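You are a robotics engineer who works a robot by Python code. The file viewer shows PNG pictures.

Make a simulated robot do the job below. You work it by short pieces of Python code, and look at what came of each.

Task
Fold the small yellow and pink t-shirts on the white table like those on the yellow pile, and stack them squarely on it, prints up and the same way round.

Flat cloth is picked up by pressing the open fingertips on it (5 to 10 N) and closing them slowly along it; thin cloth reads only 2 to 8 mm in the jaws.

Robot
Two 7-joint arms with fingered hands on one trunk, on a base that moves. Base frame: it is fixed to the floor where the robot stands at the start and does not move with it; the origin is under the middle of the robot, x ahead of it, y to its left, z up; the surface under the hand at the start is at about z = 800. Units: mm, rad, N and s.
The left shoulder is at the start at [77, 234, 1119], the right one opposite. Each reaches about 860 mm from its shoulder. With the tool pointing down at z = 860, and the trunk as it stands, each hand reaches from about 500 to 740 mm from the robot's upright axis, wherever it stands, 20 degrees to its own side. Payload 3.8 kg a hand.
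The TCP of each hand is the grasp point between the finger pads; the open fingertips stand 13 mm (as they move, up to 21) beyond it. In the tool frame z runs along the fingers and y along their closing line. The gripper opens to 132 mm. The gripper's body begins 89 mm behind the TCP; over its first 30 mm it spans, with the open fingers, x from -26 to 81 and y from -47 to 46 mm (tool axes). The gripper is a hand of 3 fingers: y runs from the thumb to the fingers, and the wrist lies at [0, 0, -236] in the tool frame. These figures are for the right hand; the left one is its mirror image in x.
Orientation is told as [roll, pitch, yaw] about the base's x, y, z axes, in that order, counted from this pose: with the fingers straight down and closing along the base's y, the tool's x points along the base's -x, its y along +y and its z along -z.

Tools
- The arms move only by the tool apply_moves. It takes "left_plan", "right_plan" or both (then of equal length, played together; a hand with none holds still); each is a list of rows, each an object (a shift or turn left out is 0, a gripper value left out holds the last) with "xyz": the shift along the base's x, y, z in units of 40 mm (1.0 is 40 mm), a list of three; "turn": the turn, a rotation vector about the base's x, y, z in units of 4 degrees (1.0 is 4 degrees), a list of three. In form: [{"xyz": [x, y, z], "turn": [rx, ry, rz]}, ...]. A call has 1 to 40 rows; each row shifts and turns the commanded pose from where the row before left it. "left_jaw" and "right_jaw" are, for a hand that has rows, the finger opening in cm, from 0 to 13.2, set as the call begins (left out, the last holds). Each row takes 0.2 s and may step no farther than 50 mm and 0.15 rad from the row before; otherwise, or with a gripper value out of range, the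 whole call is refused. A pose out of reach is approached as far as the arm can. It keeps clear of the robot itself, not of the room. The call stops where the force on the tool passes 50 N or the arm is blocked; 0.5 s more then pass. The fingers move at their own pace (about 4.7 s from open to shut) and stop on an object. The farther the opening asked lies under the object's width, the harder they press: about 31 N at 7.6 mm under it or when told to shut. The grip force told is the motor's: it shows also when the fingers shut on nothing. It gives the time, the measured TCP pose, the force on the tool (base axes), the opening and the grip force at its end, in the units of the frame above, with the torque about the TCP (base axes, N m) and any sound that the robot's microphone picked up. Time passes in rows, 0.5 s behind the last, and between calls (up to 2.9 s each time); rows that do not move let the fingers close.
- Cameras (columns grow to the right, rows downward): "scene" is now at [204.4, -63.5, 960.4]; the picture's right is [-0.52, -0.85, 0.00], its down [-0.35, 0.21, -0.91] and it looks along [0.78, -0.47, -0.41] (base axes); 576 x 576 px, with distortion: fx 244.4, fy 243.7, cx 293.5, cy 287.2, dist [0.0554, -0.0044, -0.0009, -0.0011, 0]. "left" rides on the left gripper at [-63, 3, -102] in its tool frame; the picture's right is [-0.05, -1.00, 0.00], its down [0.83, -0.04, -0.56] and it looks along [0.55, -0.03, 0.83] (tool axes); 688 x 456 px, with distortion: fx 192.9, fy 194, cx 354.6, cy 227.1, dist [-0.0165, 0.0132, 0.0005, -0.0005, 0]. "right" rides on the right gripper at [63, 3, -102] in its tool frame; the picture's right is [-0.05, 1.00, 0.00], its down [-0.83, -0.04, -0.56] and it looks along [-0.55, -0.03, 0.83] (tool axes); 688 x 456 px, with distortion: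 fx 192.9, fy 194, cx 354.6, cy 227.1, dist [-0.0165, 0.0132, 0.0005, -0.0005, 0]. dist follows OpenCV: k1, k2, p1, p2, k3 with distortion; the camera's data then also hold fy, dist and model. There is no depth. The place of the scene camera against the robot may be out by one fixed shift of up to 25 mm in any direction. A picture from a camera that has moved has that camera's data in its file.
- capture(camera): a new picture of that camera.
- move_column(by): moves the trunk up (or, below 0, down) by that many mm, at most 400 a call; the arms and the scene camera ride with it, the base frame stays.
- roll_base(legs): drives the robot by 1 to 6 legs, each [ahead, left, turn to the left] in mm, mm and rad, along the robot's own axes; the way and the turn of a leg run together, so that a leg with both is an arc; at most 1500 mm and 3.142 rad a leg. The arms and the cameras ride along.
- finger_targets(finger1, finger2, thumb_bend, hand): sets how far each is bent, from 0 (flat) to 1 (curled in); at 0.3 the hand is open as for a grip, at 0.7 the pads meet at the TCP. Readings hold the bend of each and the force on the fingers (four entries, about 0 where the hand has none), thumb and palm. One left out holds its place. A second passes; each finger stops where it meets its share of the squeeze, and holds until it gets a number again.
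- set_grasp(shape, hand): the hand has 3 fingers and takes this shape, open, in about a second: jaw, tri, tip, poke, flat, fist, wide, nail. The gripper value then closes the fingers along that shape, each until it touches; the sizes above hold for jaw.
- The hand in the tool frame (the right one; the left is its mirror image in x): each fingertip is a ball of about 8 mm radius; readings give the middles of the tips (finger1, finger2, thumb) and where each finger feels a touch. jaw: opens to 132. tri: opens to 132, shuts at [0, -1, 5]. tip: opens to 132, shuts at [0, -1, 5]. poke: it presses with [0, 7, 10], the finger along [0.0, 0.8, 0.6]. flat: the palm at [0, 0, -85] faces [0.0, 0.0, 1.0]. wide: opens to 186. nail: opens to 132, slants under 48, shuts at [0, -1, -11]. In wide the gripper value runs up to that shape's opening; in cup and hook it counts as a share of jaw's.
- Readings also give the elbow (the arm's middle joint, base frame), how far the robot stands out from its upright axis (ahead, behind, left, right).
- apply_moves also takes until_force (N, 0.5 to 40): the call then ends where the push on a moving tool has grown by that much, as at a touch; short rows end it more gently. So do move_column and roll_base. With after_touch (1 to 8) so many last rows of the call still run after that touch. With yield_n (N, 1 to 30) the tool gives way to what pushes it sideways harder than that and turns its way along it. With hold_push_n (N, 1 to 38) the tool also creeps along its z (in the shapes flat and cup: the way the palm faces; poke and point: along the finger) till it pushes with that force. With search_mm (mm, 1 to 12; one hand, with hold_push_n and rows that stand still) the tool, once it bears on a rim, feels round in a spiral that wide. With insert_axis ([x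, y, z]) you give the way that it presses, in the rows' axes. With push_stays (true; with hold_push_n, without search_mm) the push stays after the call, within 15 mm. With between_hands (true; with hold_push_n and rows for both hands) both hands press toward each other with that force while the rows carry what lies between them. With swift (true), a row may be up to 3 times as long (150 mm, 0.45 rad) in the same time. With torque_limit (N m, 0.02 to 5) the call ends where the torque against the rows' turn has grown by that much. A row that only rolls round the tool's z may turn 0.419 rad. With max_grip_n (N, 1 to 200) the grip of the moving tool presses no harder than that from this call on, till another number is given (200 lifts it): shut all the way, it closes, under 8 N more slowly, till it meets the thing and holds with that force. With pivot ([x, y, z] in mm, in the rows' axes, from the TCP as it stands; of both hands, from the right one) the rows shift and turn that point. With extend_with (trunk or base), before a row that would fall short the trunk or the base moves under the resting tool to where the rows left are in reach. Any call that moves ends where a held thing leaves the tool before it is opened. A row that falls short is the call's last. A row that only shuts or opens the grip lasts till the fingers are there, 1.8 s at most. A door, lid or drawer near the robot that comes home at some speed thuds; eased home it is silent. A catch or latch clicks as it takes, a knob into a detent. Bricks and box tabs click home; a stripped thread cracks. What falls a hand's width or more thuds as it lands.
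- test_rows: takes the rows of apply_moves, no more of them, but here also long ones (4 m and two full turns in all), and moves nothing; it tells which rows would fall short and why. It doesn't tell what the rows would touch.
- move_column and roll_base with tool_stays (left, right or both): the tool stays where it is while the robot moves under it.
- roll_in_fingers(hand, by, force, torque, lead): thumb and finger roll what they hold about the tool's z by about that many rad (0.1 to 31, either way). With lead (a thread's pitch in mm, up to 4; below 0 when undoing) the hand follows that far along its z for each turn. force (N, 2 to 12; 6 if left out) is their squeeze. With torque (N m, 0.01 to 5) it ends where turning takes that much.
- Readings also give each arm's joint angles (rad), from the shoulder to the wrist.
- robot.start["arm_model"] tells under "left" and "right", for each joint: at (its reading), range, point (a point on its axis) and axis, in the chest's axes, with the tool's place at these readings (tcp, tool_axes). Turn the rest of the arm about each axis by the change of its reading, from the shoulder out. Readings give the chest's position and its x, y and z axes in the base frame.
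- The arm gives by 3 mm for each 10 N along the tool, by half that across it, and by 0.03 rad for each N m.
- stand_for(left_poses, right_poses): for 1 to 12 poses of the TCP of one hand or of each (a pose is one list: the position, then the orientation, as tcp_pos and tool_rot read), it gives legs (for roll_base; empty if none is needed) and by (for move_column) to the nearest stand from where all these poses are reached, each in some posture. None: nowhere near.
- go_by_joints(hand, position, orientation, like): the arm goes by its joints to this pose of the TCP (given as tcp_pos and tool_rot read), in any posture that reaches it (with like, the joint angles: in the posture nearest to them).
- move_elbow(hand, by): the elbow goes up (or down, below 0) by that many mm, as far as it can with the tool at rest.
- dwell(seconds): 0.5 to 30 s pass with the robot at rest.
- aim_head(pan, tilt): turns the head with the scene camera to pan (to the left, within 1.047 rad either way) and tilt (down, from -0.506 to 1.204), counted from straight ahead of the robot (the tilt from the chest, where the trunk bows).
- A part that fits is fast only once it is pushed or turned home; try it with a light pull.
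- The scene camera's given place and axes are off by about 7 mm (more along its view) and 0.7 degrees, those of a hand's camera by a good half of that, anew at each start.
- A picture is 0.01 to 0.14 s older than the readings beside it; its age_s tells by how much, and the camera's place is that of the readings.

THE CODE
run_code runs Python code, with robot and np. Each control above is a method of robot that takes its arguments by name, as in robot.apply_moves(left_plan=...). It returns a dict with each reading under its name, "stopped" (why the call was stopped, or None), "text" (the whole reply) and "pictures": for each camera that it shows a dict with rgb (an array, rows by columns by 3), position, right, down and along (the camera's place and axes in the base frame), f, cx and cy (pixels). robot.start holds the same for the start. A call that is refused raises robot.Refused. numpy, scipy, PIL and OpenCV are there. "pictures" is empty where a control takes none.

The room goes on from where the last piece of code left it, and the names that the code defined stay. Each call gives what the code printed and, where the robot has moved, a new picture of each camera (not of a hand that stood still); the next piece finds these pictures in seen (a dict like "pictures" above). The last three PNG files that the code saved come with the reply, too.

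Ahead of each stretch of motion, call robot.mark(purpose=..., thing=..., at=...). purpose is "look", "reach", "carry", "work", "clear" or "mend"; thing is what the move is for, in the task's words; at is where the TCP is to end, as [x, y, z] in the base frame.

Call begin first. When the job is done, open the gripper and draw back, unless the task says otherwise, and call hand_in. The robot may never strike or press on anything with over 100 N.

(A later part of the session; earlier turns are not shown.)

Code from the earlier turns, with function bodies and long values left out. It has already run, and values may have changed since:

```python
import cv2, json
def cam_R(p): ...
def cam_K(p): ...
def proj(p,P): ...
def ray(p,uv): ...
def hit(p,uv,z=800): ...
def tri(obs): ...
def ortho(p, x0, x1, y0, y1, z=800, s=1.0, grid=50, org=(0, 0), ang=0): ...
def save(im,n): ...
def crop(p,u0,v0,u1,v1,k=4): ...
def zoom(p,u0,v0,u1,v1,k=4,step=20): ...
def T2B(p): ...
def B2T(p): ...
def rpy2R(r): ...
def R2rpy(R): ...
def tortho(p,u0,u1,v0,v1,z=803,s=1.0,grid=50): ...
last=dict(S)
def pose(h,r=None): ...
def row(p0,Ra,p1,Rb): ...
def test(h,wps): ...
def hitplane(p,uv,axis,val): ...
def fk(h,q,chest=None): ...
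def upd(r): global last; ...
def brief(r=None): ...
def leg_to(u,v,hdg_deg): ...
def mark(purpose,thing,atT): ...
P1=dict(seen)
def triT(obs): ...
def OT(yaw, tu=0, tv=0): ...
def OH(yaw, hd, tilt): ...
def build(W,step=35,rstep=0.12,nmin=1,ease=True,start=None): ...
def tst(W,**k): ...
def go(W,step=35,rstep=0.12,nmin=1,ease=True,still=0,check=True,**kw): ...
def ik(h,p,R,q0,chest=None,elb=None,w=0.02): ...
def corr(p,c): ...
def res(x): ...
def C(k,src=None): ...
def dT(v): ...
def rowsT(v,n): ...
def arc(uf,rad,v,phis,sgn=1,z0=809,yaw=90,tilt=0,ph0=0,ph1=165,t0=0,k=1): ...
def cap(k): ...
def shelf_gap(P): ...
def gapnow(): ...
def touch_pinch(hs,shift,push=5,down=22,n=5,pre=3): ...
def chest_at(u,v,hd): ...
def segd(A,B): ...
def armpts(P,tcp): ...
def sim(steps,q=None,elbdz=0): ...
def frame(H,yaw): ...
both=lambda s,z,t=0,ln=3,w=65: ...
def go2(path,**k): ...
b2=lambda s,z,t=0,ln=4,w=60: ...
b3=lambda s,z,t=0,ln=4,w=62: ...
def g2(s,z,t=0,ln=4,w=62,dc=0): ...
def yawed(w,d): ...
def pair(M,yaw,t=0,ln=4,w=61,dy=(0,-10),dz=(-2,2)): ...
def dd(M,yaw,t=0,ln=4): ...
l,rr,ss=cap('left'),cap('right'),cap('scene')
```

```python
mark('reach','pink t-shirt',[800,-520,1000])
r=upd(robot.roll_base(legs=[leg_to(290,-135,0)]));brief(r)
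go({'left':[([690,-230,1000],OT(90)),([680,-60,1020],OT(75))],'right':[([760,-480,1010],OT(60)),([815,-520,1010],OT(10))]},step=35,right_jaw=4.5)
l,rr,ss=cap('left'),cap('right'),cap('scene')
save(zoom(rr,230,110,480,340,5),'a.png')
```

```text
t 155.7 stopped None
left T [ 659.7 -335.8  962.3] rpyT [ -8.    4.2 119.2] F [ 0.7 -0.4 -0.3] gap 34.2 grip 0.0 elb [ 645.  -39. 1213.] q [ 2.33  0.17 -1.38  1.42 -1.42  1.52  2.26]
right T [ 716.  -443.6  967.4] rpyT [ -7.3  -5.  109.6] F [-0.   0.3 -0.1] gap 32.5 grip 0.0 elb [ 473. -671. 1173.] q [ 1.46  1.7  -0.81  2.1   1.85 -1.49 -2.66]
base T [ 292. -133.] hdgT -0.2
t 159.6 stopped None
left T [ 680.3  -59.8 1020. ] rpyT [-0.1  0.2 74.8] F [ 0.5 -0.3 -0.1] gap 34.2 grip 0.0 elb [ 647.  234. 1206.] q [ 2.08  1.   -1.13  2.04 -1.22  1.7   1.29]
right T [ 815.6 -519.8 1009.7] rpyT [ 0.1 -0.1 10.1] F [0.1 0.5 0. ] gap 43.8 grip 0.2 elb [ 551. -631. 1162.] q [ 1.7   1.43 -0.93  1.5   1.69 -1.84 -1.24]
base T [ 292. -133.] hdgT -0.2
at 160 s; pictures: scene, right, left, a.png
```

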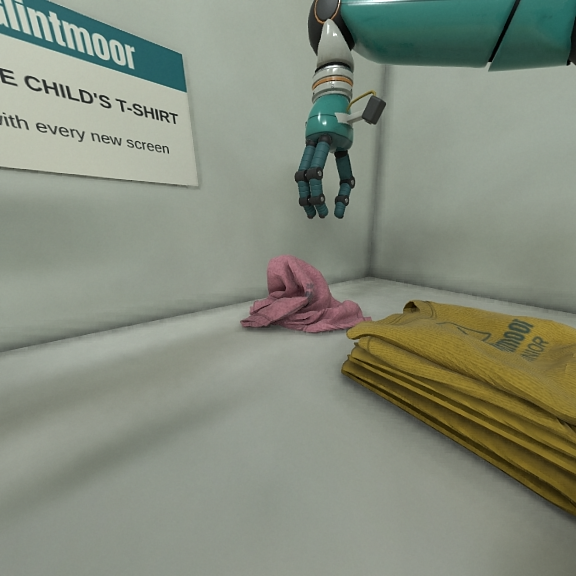

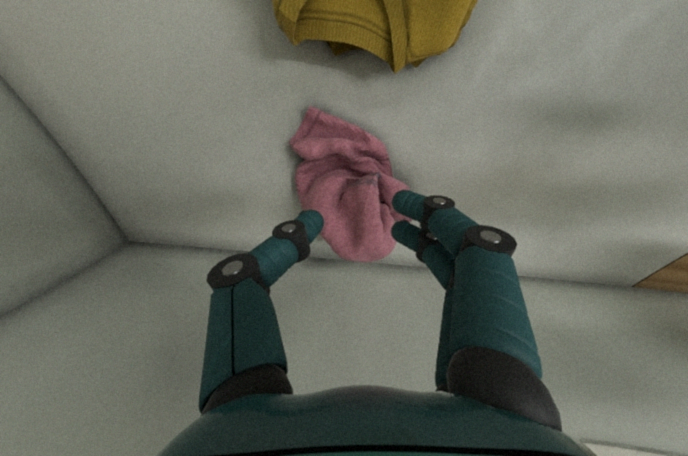

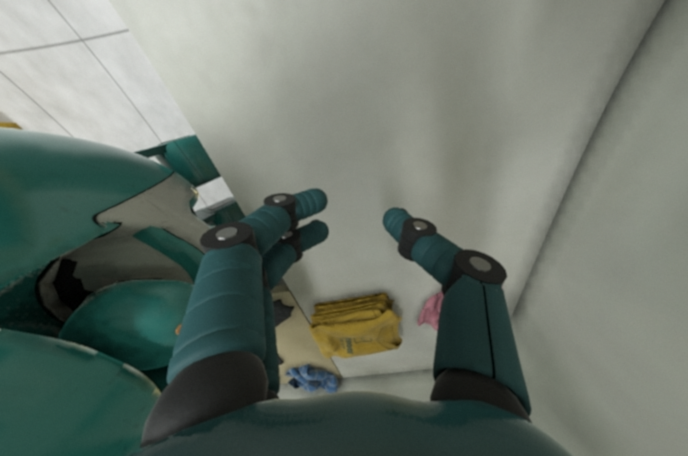

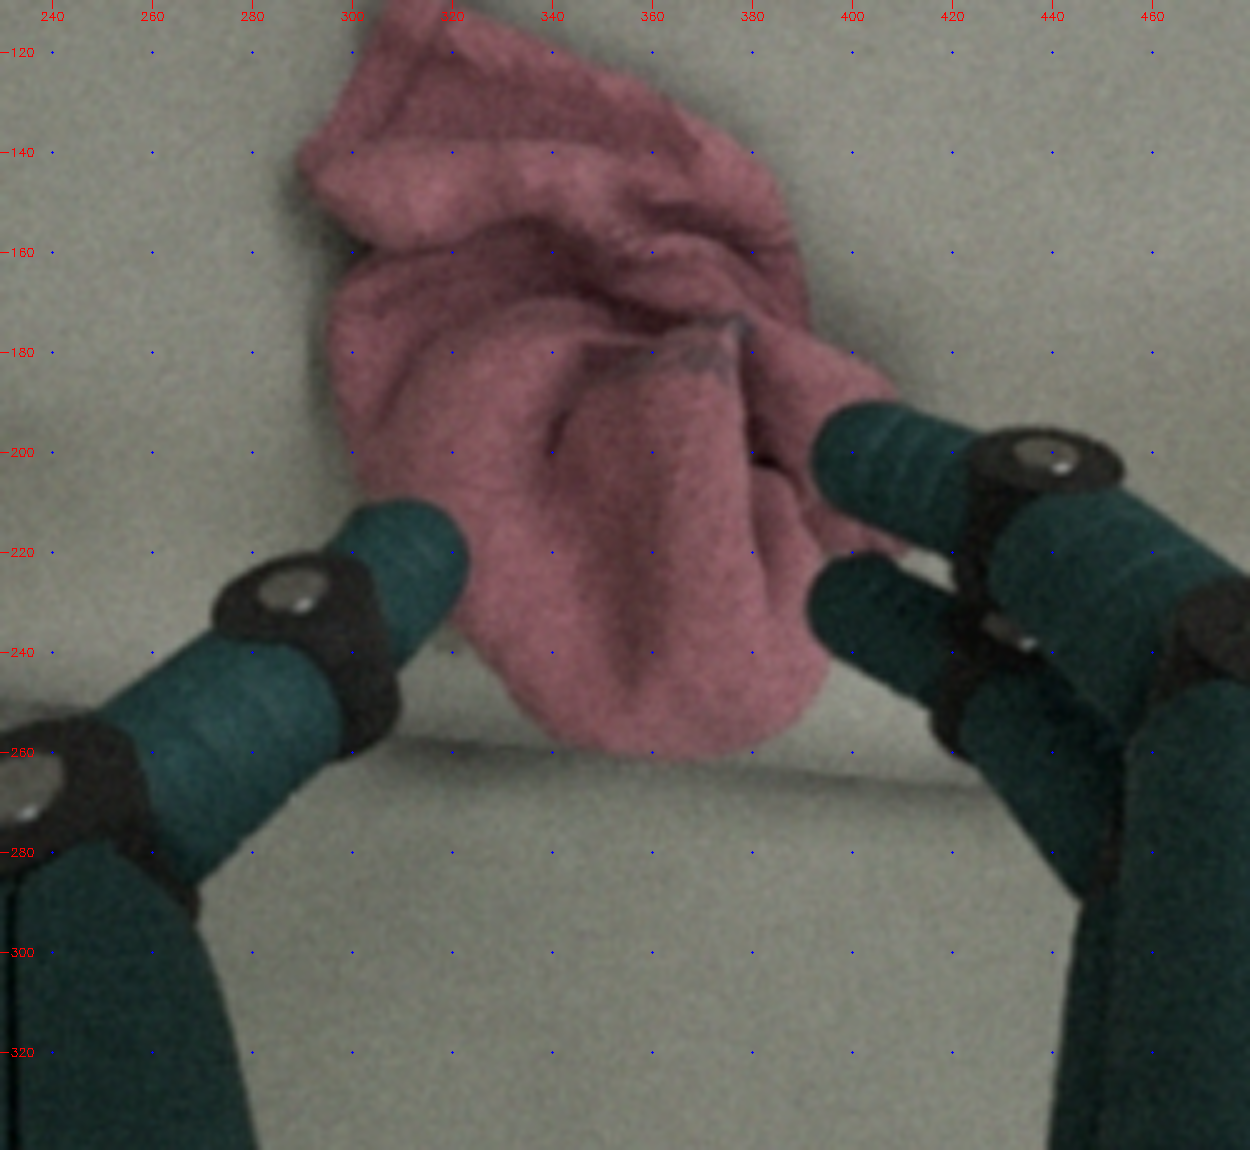

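```python
mark('reach','pink t-shirt, near shoulder',[797,-490,820])
PH=dict(right=rr,scene=ss)
go({'right':[([790,-505,950],OT(55,5)),([772,-495,885],OT(75,10))]},step=25,right_jaw=3.4)
rr,ss=cap('right'),cap('scene')
save(zoom(rr,170,70,420,330,4),'a.png')
save(zoom(ss,230,240,390,345,7),'b.png')
save(tortho(rr,740,900,-620,-380,z=806,s=4,grid=20),'c.png')
```

```text
t 162.3 stopped None
left T [ 680.4  -59.8 1020. ] rpyT [-0.1  0.2 74.9] F [ 0.5 -0.2  0. ] gap 34.2 grip 0.1 elb [ 646.  235. 1210.] q [ 2.1   1.01 -1.15  2.04 -1.21  1.69  1.28]
right T [ 771.5 -494.6  885.2] rpyT [-9.8 -2.5 75.2] F [ 0.4 -0.3  0. ] gap 34.6 grip 0.1 elb [ 489. -669. 1144.] q [ 1.36  1.62 -0.95  1.99  1.54 -1.34 -2.13]
base T [ 292. -133.] hdgT -0.2
at 162 s; pictures: scene, right, a.png, b.png, c.png
```

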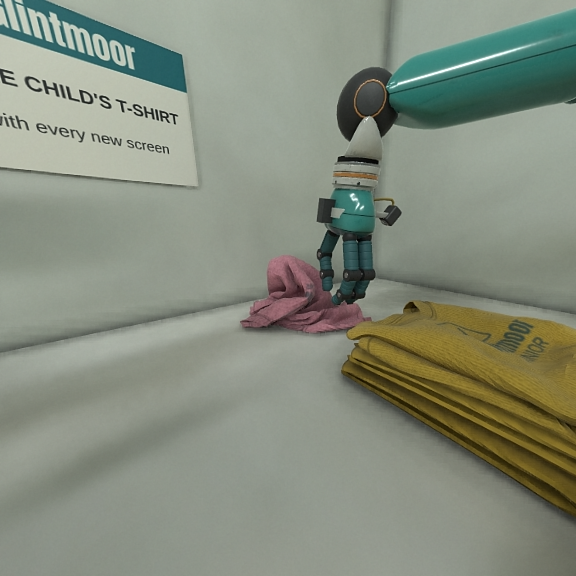

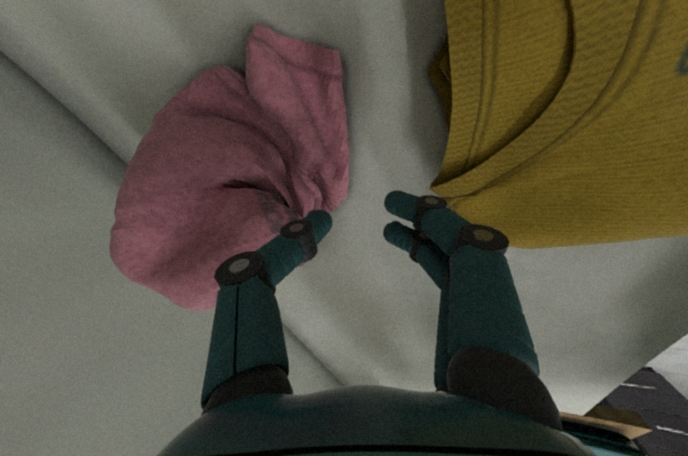

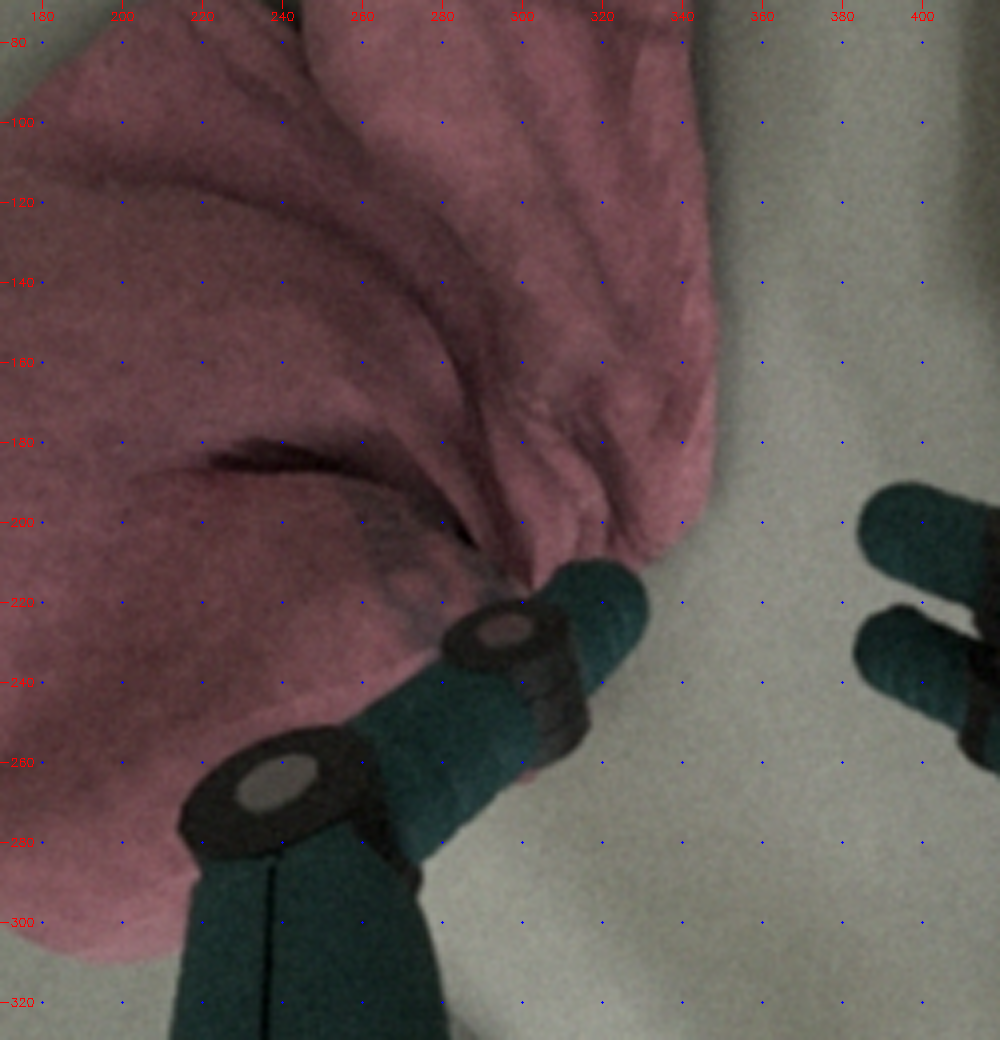

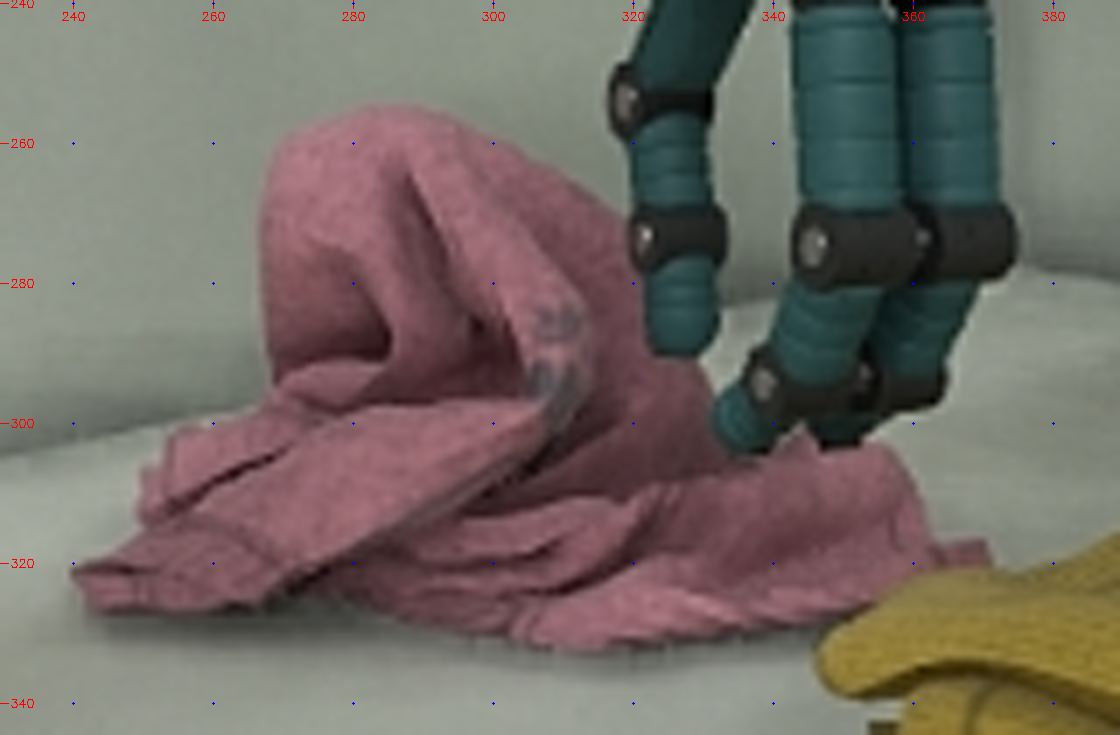

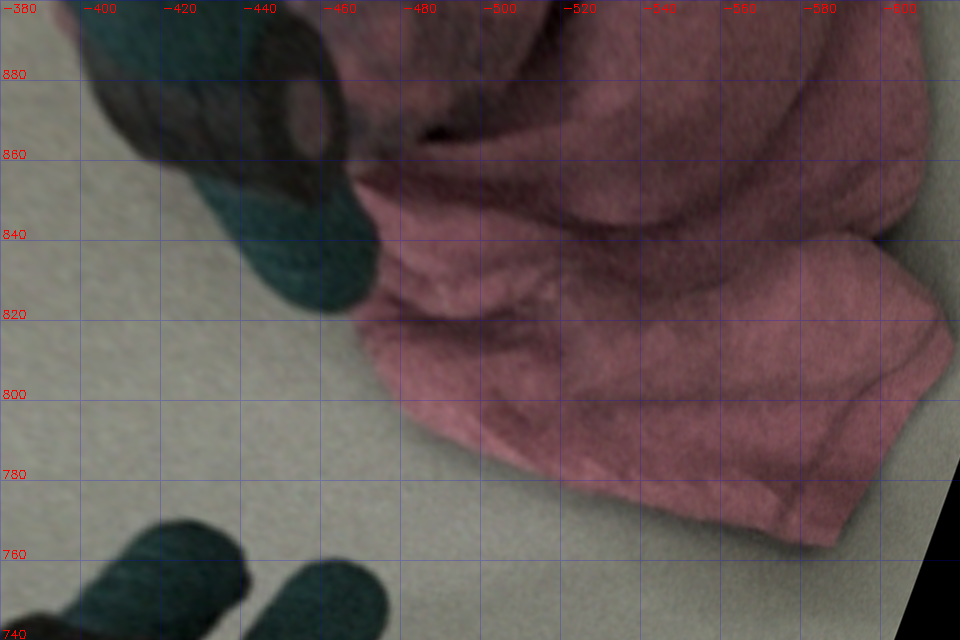

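```python
go({'right':[([785,-502,850],OT(71,8)),([798,-505,832],OT(70,4,-1.5))]},step=12,right_jaw=3.0)
touch_pinch(['right'],{'right':[0,0,0]},push=6,n=5,pre=2,down=27)
print(last['right_fingertips'])
rr,ss=cap('right'),cap('scene')
save(crop(rr,240,100,440,320,4),'a.png')
```

```text
t 163.8 stopped None
left T [ 680.3  -59.9 1020.1] rpyT [-0.1  0.2 74.9] F [ 0.7 -0.4 -0.1] gap 34.2 grip 0.1 elb [ 646.  235. 1210.] q [ 2.1   1.01 -1.15  2.04 -1.22  1.69  1.28]
right T [ 798.1 -506.   832.3] rpyT [-4.5 -0.1 69.8] F [-0.1 -0.   0.2] gap 30.1 grip 0.1 elb [ 527. -653. 1106.] q [ 1.35  1.45 -1.01  1.76  1.49 -1.4  -2.14]
base T [ 292. -133.] hdgT -0.2
stopped in row 7 (right hand): the force on the tool changed by as much as was asked; the commanded pose now lies on the row's line, as far along as the tool got
t 166.8 stopped None
left T [ 679.9  -59.7 1020. ] rpyT [-0.1  0.2 74.9] F [ 0.5 -0.5 -0.1] gap 34.2 grip 0.0 elb [ 646.  235. 1210.] q [ 2.1   1.01 -1.15  2.04 -1.22  1.69  1.28]
right T [ 797.9 -505.1  816.9] rpyT [-4.6 -0.2 69.8] F [-0.8 -0.2  5.6] gap 30.8 grip 0.1 elb [ 527. -651. 1099.] q [ 1.32  1.43 -1.02  1.76  1.47 -1.37 -2.14]
base T [ 292. -133.] hdgT -0.2
t 170.9 stopped None
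left T [ 680.1  -59.6 1020. ] rpyT [-0.1  0.2 74.9] F [ 0.4 -0.4 -0.1] gap 34.2 grip 0.0 elb [ 646.  235. 1210.] q [ 2.1   1.01 -1.15  2.04 -1.22  1.69  1.28]
right T [ 799.4 -505.7  815.2] rpyT [-4.9 -0.2 69.9] F [1.3 0.  5.5] gap 0.0 grip 30.9 elb [ 527. -651. 1098.] q [ 1.32  1.43 -1.02  1.76  1.46 -1.36 -2.13]
base T [ 292. -133.] hdgT -0.2
[[12.2, 1.8, 4.4], [-12.8, 0.9, 4.9], [0.5, -9.8, 1.9]]
at 171 s; pictures: scene, right, a.png
```

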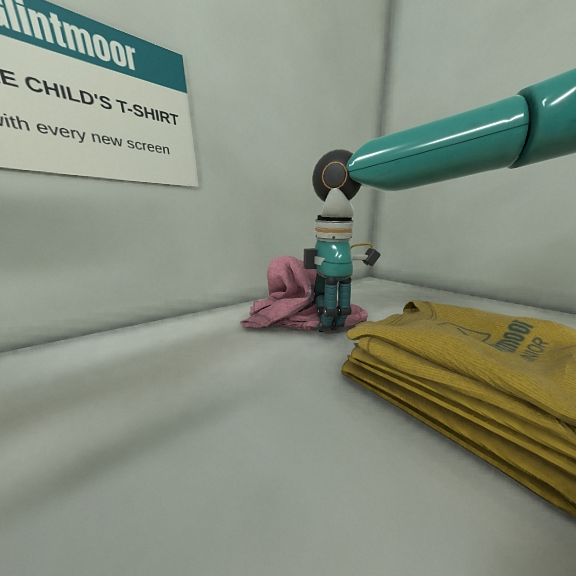

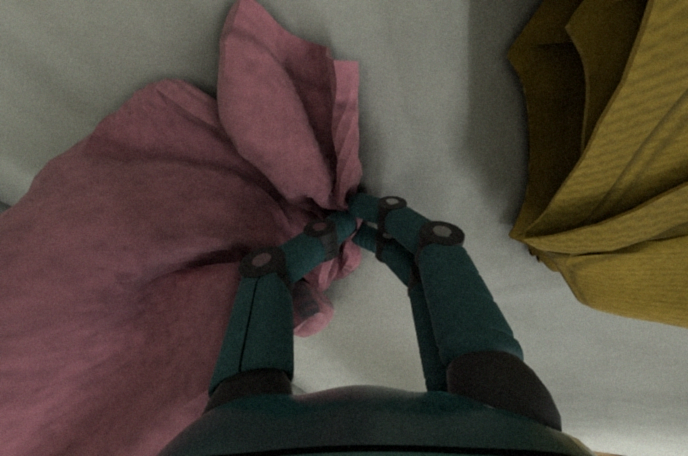

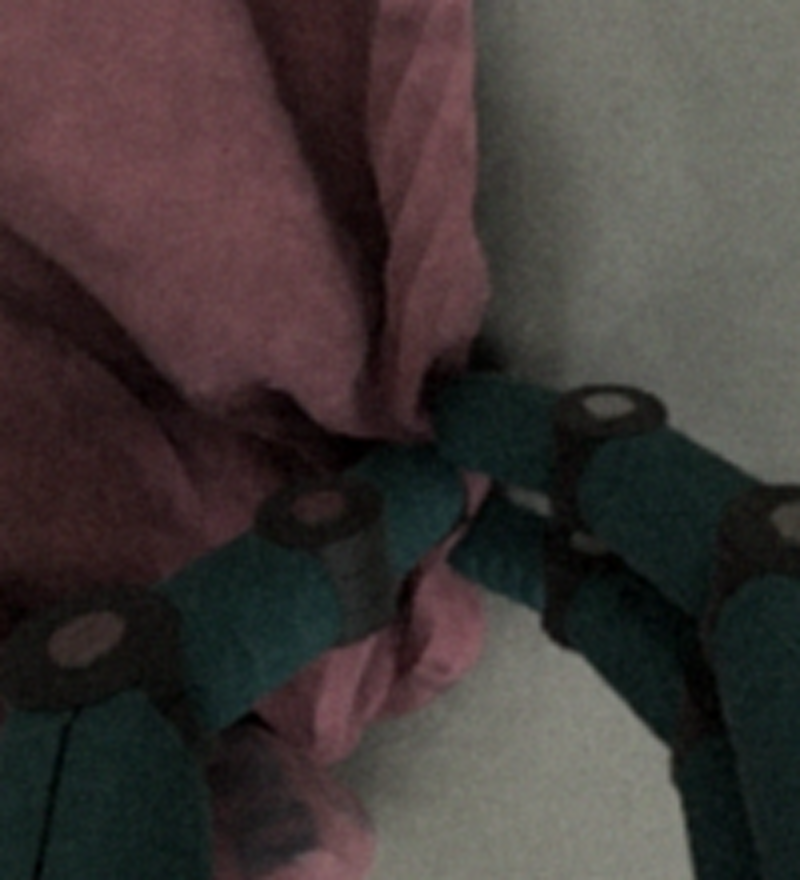

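```python
mark('carry','pink t-shirt, lift to hang free',[760,-250,1330])
go({'right':[([802,-500,850],OT(70,4)),([812,-470,920],OT(70,6)),([820,-410,1010],OT(70,12))]},step=22)
rr,ss=cap('right'),cap('scene')
```

```text
t 173.6 stopped None
left T [ 680.3  -59.9 1020. ] rpyT [-0.1  0.2 74.9] F [ 0.7 -0.1  0. ] gap 34.2 grip 0.1 elb [ 646.  235. 1211.] q [ 2.1   1.01 -1.15  2.04 -1.22  1.69  1.28]
right T [ 818.8 -409.7 1006.6] rpyT [-10.6  -3.9  70.5] F [ 0.5 -0.7 -0.5] gap 0.0 grip 31.2 elb [ 573. -616. 1153.] q [ 1.7   1.34 -0.88  1.81  1.59 -1.72 -1.92]
base T [ 292. -133.] hdgT -0.2
at 175 s; pictures: scene, right
```

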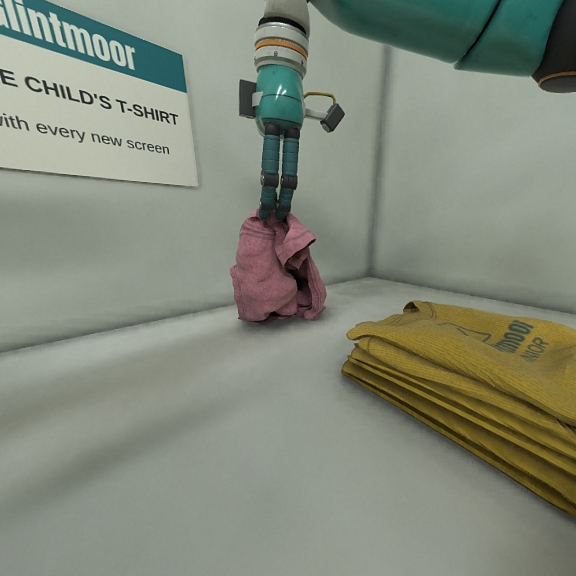

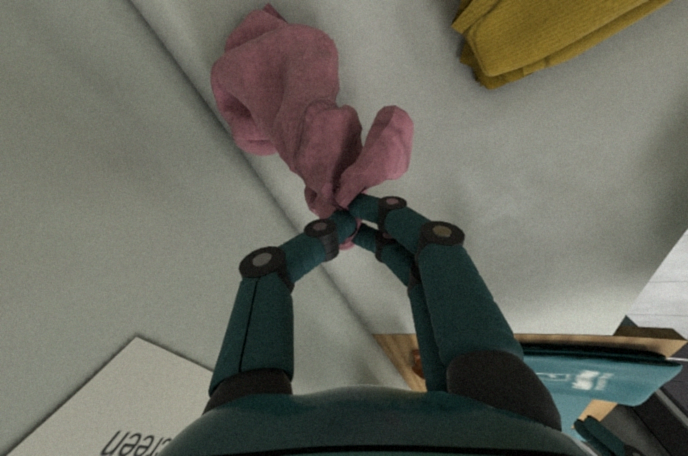

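```python
go({'right':[([820,-330,1130],OT(75,25)),([812,-260,1260],OT(82,42)),([800,-210,1380],OT(90,58))],'left':[([665,-20,1025],OT(75)),([650,15,1030],OT(75)),([640,40,1030],OT(75))]},step=28)
r=upd(robot.aim_head(pan=-0.2,tilt=-0.25))
l,rr,ss=cap('left'),cap('right'),cap('scene')
```

```text
t 179.0 stopped None
left T [ 640.1   39.3 1030.1] rpyT [-0.1  0.2 74.9] F [ 0.7 -0.3 -0.2] gap 34.2 grip 0.1 elb [ 575.  327. 1213.] q [ 2.02  1.36 -1.04  2.27 -1.1   1.7   1.17]
right T [ 800.5 -209.9 1380.1] rpyT [-58.   -0.1  89.9] F [ 2.1 -2.3 -0.3] gap 0.0 grip 30.6 elb [ 576. -465. 1351.] q [ 2.65  0.96 -1.09  1.61  1.34 -1.8  -1.98]
base T [ 292. -133.] hdgT -0.2
at 180 s; pictures: scene, right, left
```

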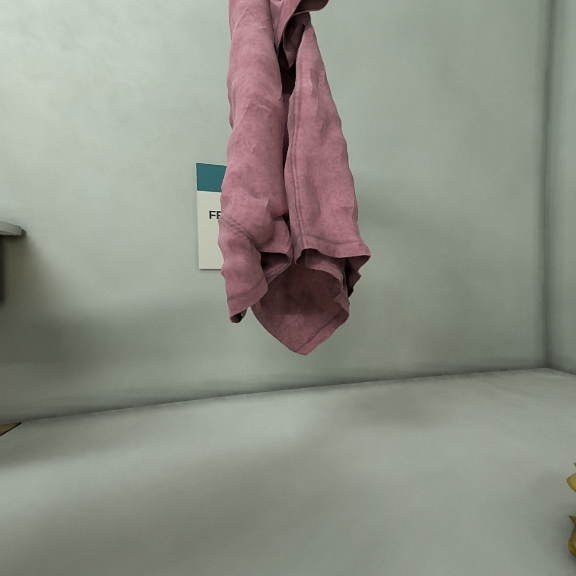

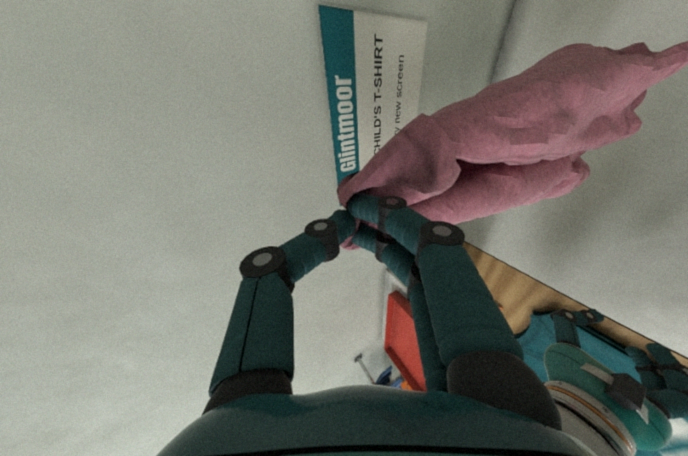

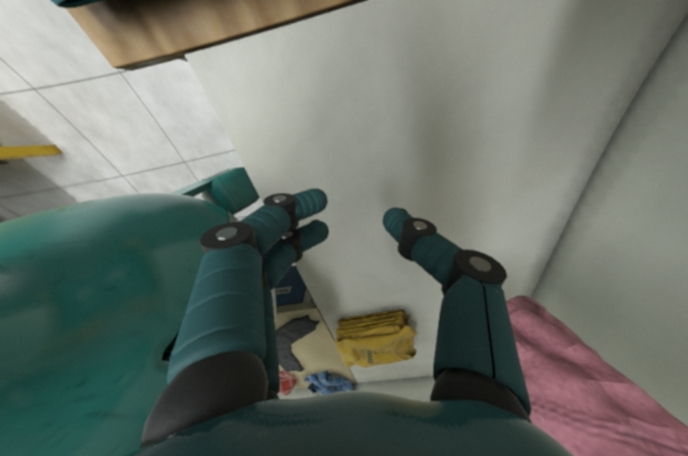

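```python
PG=dict(left=l,right=rr,scene=ss)
def enh(im,g=1.4): return np.clip((im.astype(float)/255)**0.8*255*g-40,0,255).astype(np.uint8)
save(enh(zoom(ss,200,140,390,370,5),1.25),'a.png')
save(enh(zoom(ss,200,0,390,200,5),1.25),'b.png')
save(enh(zoom(rr,320,20,688,260,3),1.3),'c.png')
print(B2T(ss['position']))
```

```text
[ 521.91789707 -164.84235181 1020.39308851]
at 180 s; pictures: a.png, b.png, c.png
```

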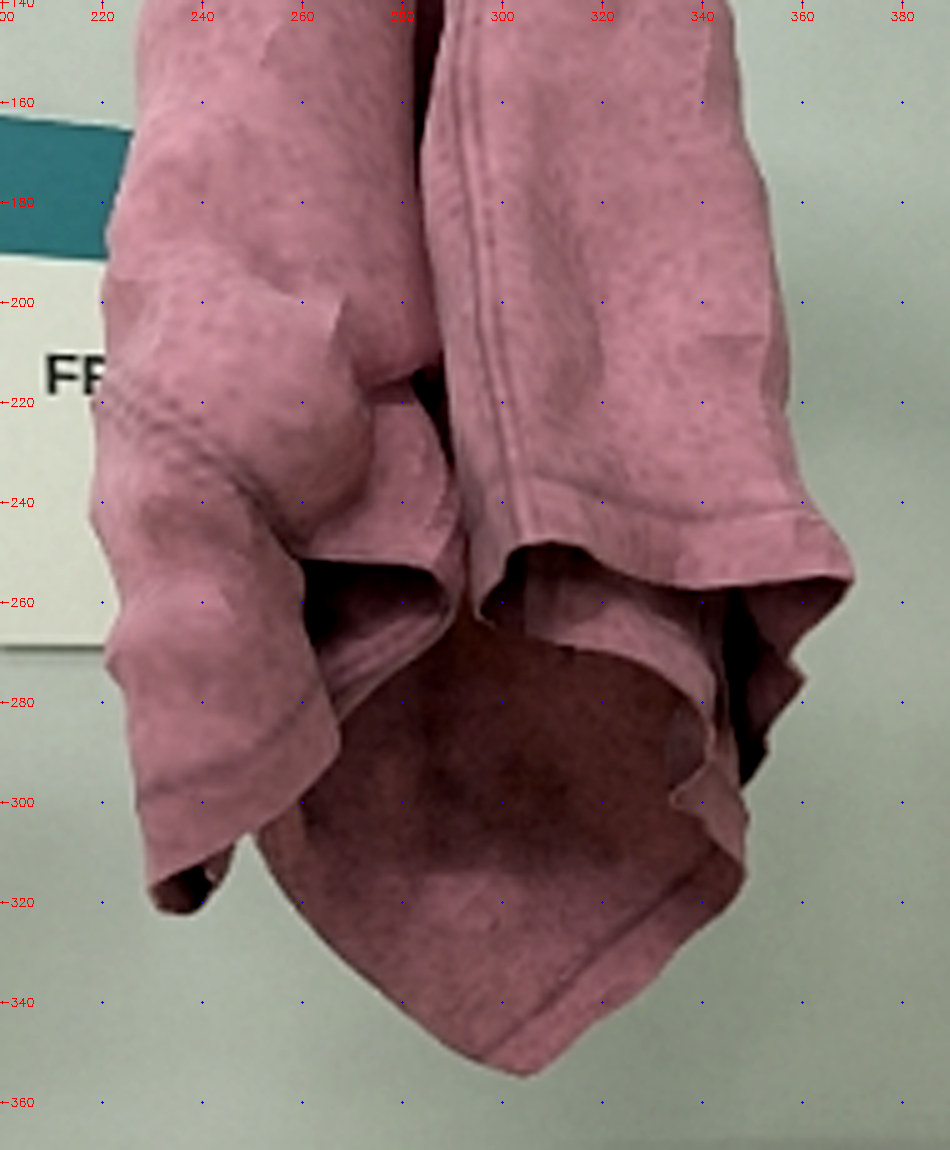

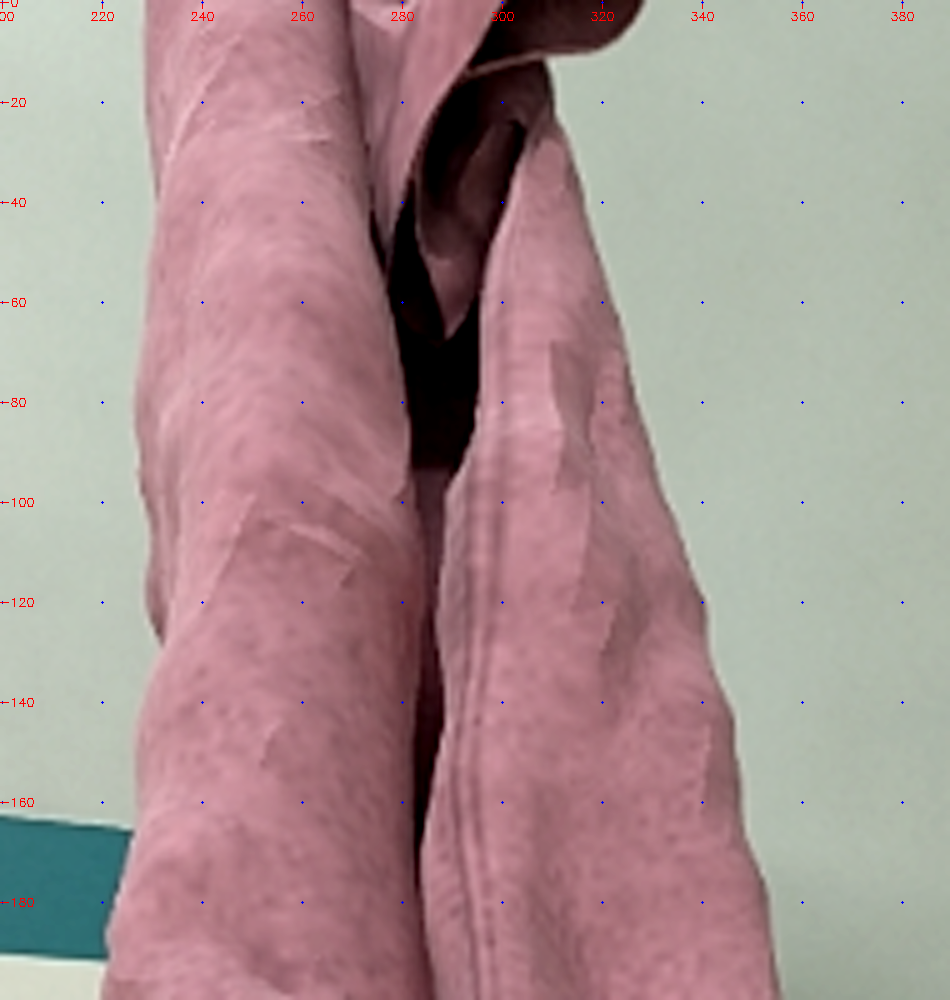

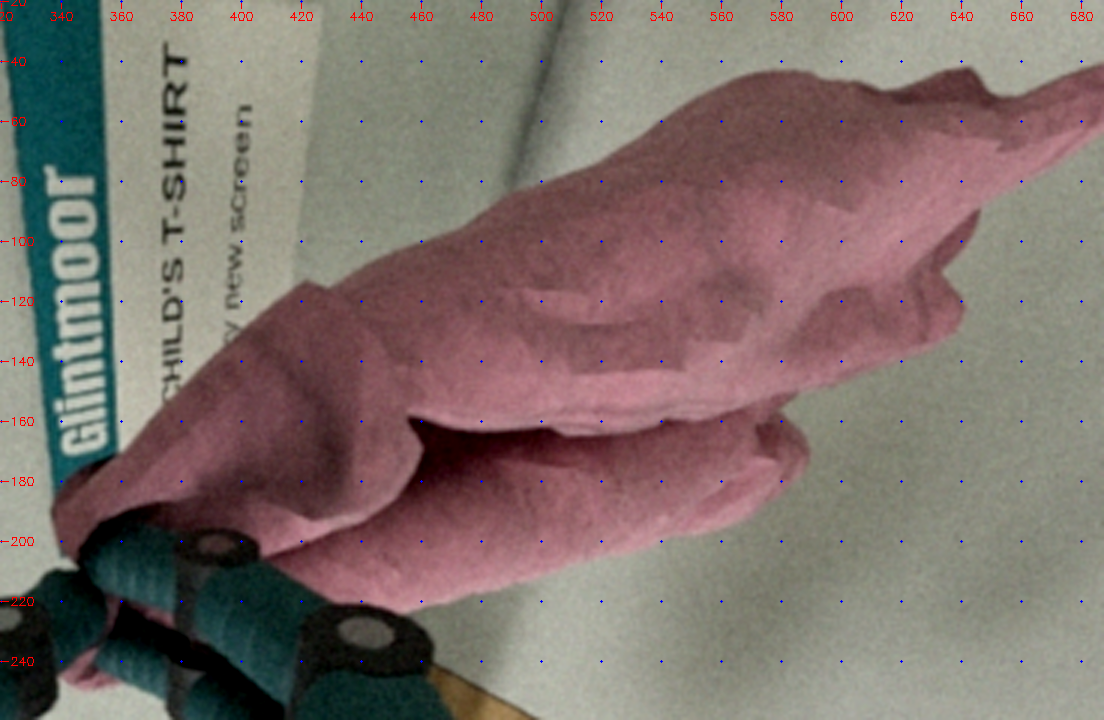

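```python
print(B2T(ss['along']),last['head pan, tilt'],last['chest position'],last['chest axes'])
for n,uv in dict(tip=(233,321),seam=(219,216),hemN=(305,248),hemF=(305,354)).items():
    print(n,[np.round(hitplane(ss,uv,0,u)) for u in (740,780,820,860)])
def epi(pa,uv,pb,im,col=(0,255,0),rng=(150,450)):
    d=ray(pa,uv)[0]
    for t in range(rng[0],rng[1]+1,10):
        X=pa['position']+d*t;q=proj(pb,X)[0]
        if abs(q).max()<2000:
            cv2.circle(im,(int(q[0]*2),int(q[1]*2)),2 if t%50==0 else 1,col,-1)
            if t%50==0: cv2.putText(im,str(int(B2T(X)[0])),(int(q[0]*2)+3,int(q[1]*2)),0,.4,col,1)
im=cv2.resize(rr['rgb'],None,fx=2,fy=2)
for uv,c in (((233,321),(0,255,0)),((219,216),(255,255,0)),((305,248),(0,255,255)),((305,354),(255,0,0))): epi(ss,uv,rr,im,c)
save(im,'a.png')
```

```text
[ 0.97902377 -0.20374568 -0.00277414] [-0.199, 0.0] [254.9, -234.9, 1109.0] [[0.8673, -0.3124, -0.3875], [0.3389, 0.9408, 0.0], [0.3646, -0.1313, 0.9219]]
tip [array([ 740., -157.,  991.]), array([ 780., -155.,  986.]), array([ 820., -154.,  980.]), array([ 860., -152.,  975.])]
seam [array([ 740., -146., 1081.]), array([ 780., -143., 1092.]), array([ 820., -140., 1103.]), array([ 860., -136., 1115.])]
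hemN [array([ 740., -221., 1056.]), array([ 780., -232., 1062.]), array([ 820., -242., 1069.]), array([ 860., -253., 1075.])]
hemF [array([ 740., -220.,  958.]), array([ 780., -230.,  947.]), array([ 820., -241.,  935.]), array([ 860., -251.,  924.])]
at 180 s; pictures: a.png
```

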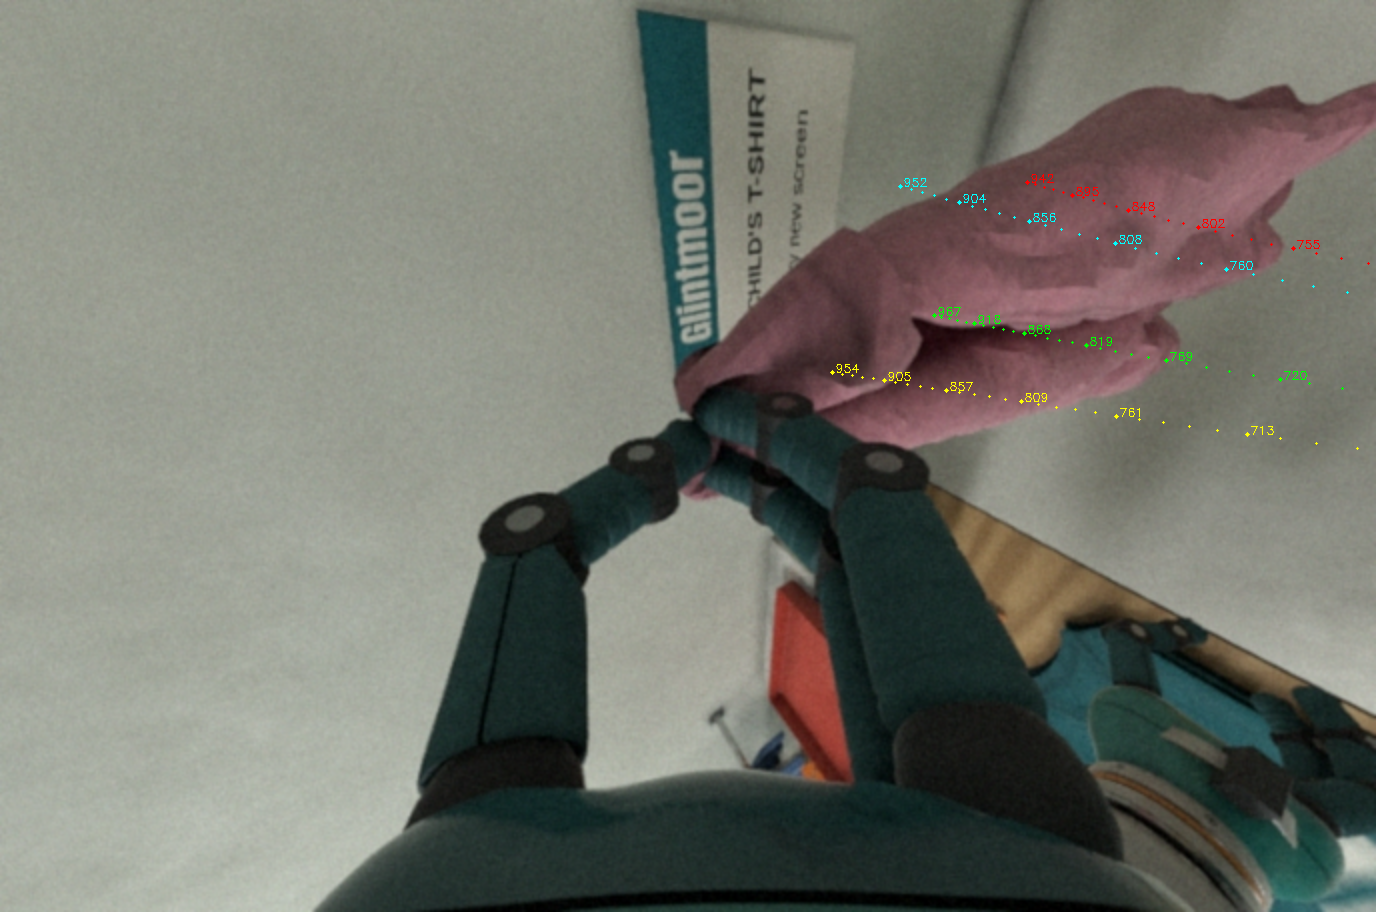

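```python
mark('reach','pink t-shirt, other shoulder',[725,-220,1095])
OL=OT(90,0,-75)
sim([((292,-133,0),([680,-50,1060],OT(85,0,-40)),([775,-250,1385],OT(90,58))),((292,-133,0),([710,-120,1095],OL),([750,-285,1390],OT(90,58))),((292,-133,0),([730,-220,1090],OL),None)],elbdz=0)
go({'right':[([775,-250,1385],OT(90,58)),([750,-285,1390],OT(90,58))],'left':[([675,-55,1055],OT(85,0,-35)),([705,-120,1095],OL)]},step=25,rstep=0.1,left_jaw=7,still=3);print(gapnow())
l,rr,ss=cap('left'),cap('right'),cap('scene')
```

```text
(292, -133, 0)
   left [ 680  -50 1060] e=0,0.00 q=[ 1.78  1.47 -0.93  2.19 -0.96  1.09  1.07] elb=[ 549.  364. 1180.] shelf=126
   right [ 775 -250 1385] e=0,0.00 q=[ 2.51  1.   -0.8   1.72  1.28 -2.01 -2.03] elb=[ 597. -482. 1323.]  arms=399
(292, -133, 0)
   left [ 710 -120 1095] e=0,0.00 q=[ 1.58  1.41 -0.98  2.16 -0.51  0.53  0.59] elb=[ 557.  365. 1138.] shelf=90
   right [ 750 -285 1390] e=0,0.00 q=[ 2.55  1.12 -0.81  1.78  1.38 -2.01 -2.04] elb=[ 574. -515. 1326.]  arms=423
(292, -133, 0)
   left [ 730 -220 1090] e=0,0.00 q=[ 1.78  1.11 -1.15  2.04 -0.84  0.39  0.9 ] elb=[ 632.  290. 1135.] shelf=92
t 184.4 stopped None
left T [ 705.2 -119.6 1094.8] rpyT [ 0.5 74.8 90.5] F [ 0.4 -1.5 -2.1] gap 69.1 grip 0.0 elb [ 556.  362. 1101.] q [ 1.38  1.35 -0.72  2.16 -0.72  0.62  0.78]
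right T [ 750.2 -285.8 1390.3] rpyT [-58.1  -0.2  89.9] F [ 1.9 -2.2 -0.3] gap 0.0 grip 30.7 elb [ 543. -530. 1342.] q [ 2.67  1.18 -1.01  1.78  1.46 -1.87 -2.02]
base T [ 292. -133.] hdgT -0.2
93
at 185 s; pictures: scene, right, left
```

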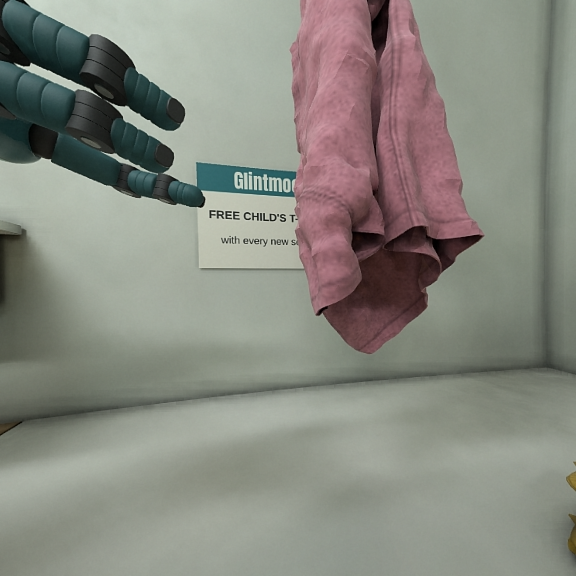

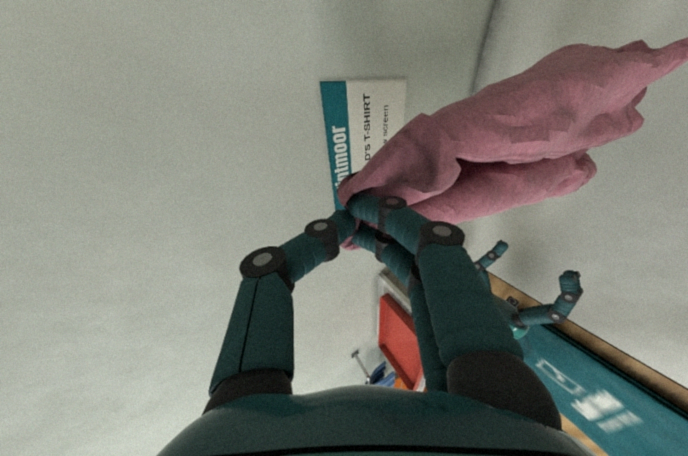

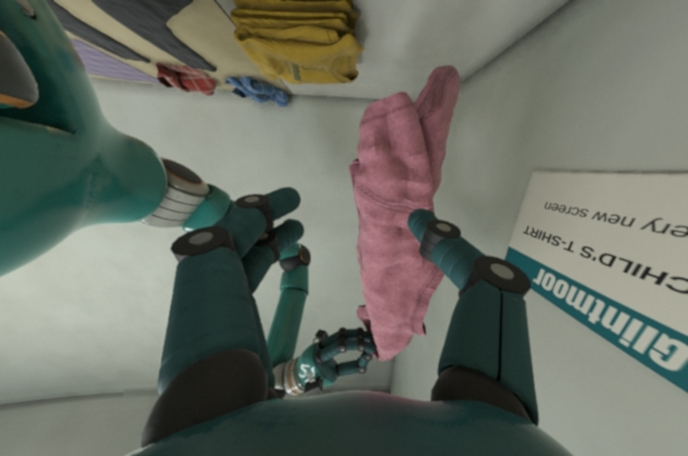

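```python
save(enh(zoom(l,330,55,480,370,4),1.25),'a.png')
save(enh(zoom(ss,270,0,500,370,3),1.25),'b.png')
```

```text
at 185 s; pictures: a.png, b.png
```

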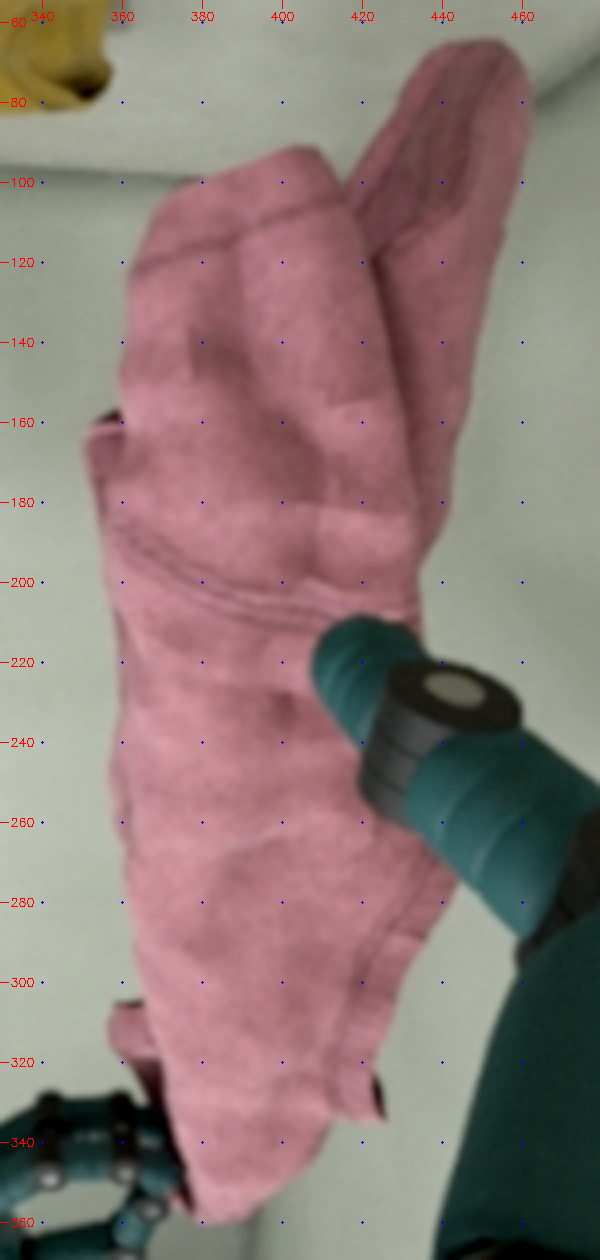

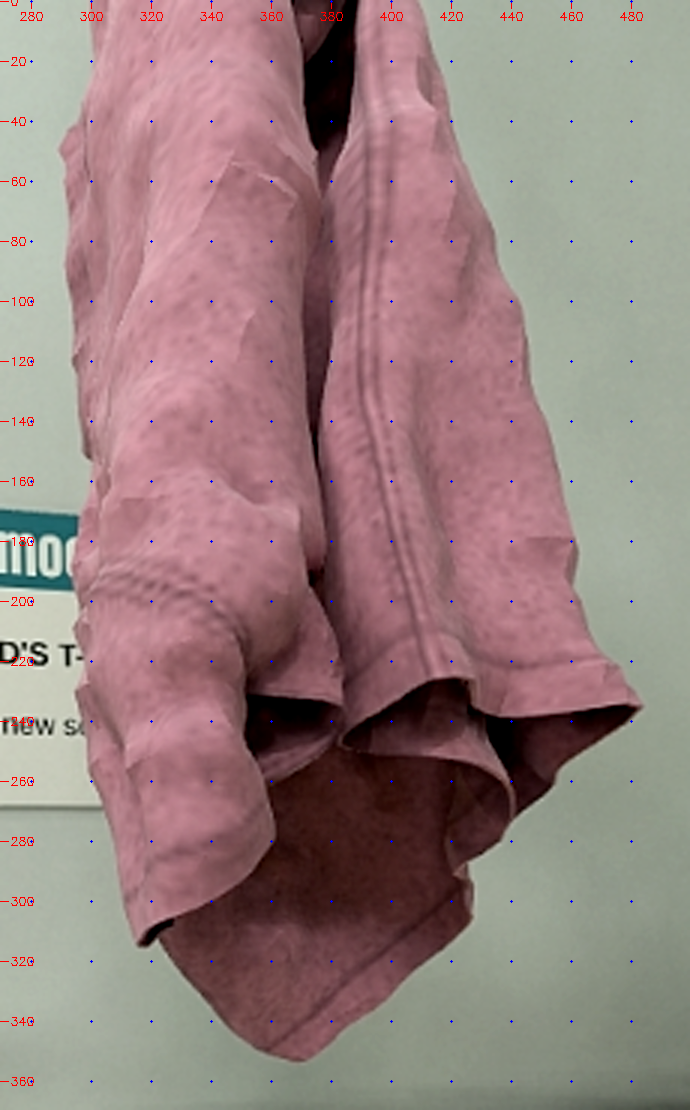

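```python
print('tip',triT([(ss,(317,314)),(l,(407,91))]))
print('seam edge',triT([(ss,(296,203)),(l,(435,209))]))
print('seam near',triT([(ss,(345,210)),(l,(358,186))]))
print('cuff near',triT([(ss,(358,270)),(l,(363,121))]))
print('neckB',triT([(ss,(290,48)),(l,(443,280))]))
print('hemF',triT([(ss,(370,353)),(l,(452,66))]))
for hd,yaw in ((50,140),(70,160),(85,175)):
    sim([((292,-133,0),None,([750,-300,1390],OH(yaw,hd,58)))])
```

```text
tip (array([ 756.9, -236.6,  988.4]), [array([-0.9,  3.1]), array([-0.6,  3.8])])
seam edge (array([ 803.8, -227.7, 1111. ]), [array([-0.1,  5.6]), array([-2.4,  4.7])])
seam near (array([ 713.3, -249.3, 1084.2]), [array([ 0. , -2.1]), array([ 0.4, -1.3])])
cuff near (array([ 712.6, -257.3, 1022.3]), [array([-3.1, 12.3]), array([-2.1,  9.9])])
neckB (array([ 803. , -219.4, 1228.8]), [array([-2.3, 54.5]), array([-24.5,  19.9])])
hemF (array([ 843.5, -341.2,  919.9]), [array([-0.6,  2.1]), array([-0.6,  2.8])])
(292, -133, 0)
   right [ 750 -300 1390] e=0,0.00 q=[ 2.48  1.5  -0.97  1.61  2.12 -1.39 -3.  ] elb=[ 511. -608. 1284.]
(292, -133, 0)
   right [ 750 -300 1390] e=19,0.06 q=[ 2.04  0.92  0.1   1.48  1.73 -2.01 -3.  ] elb=[ 647. -505. 1210.]
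(292, -133, 0)
   right [ 750 -300 1390] e=48,0.15 q=[ 2.    0.86  0.17  1.47  1.87 -2.01 -3.  ] elb=[ 656. -495. 1196.]
at 185 s; pictures: none, as the robot has not moved
```

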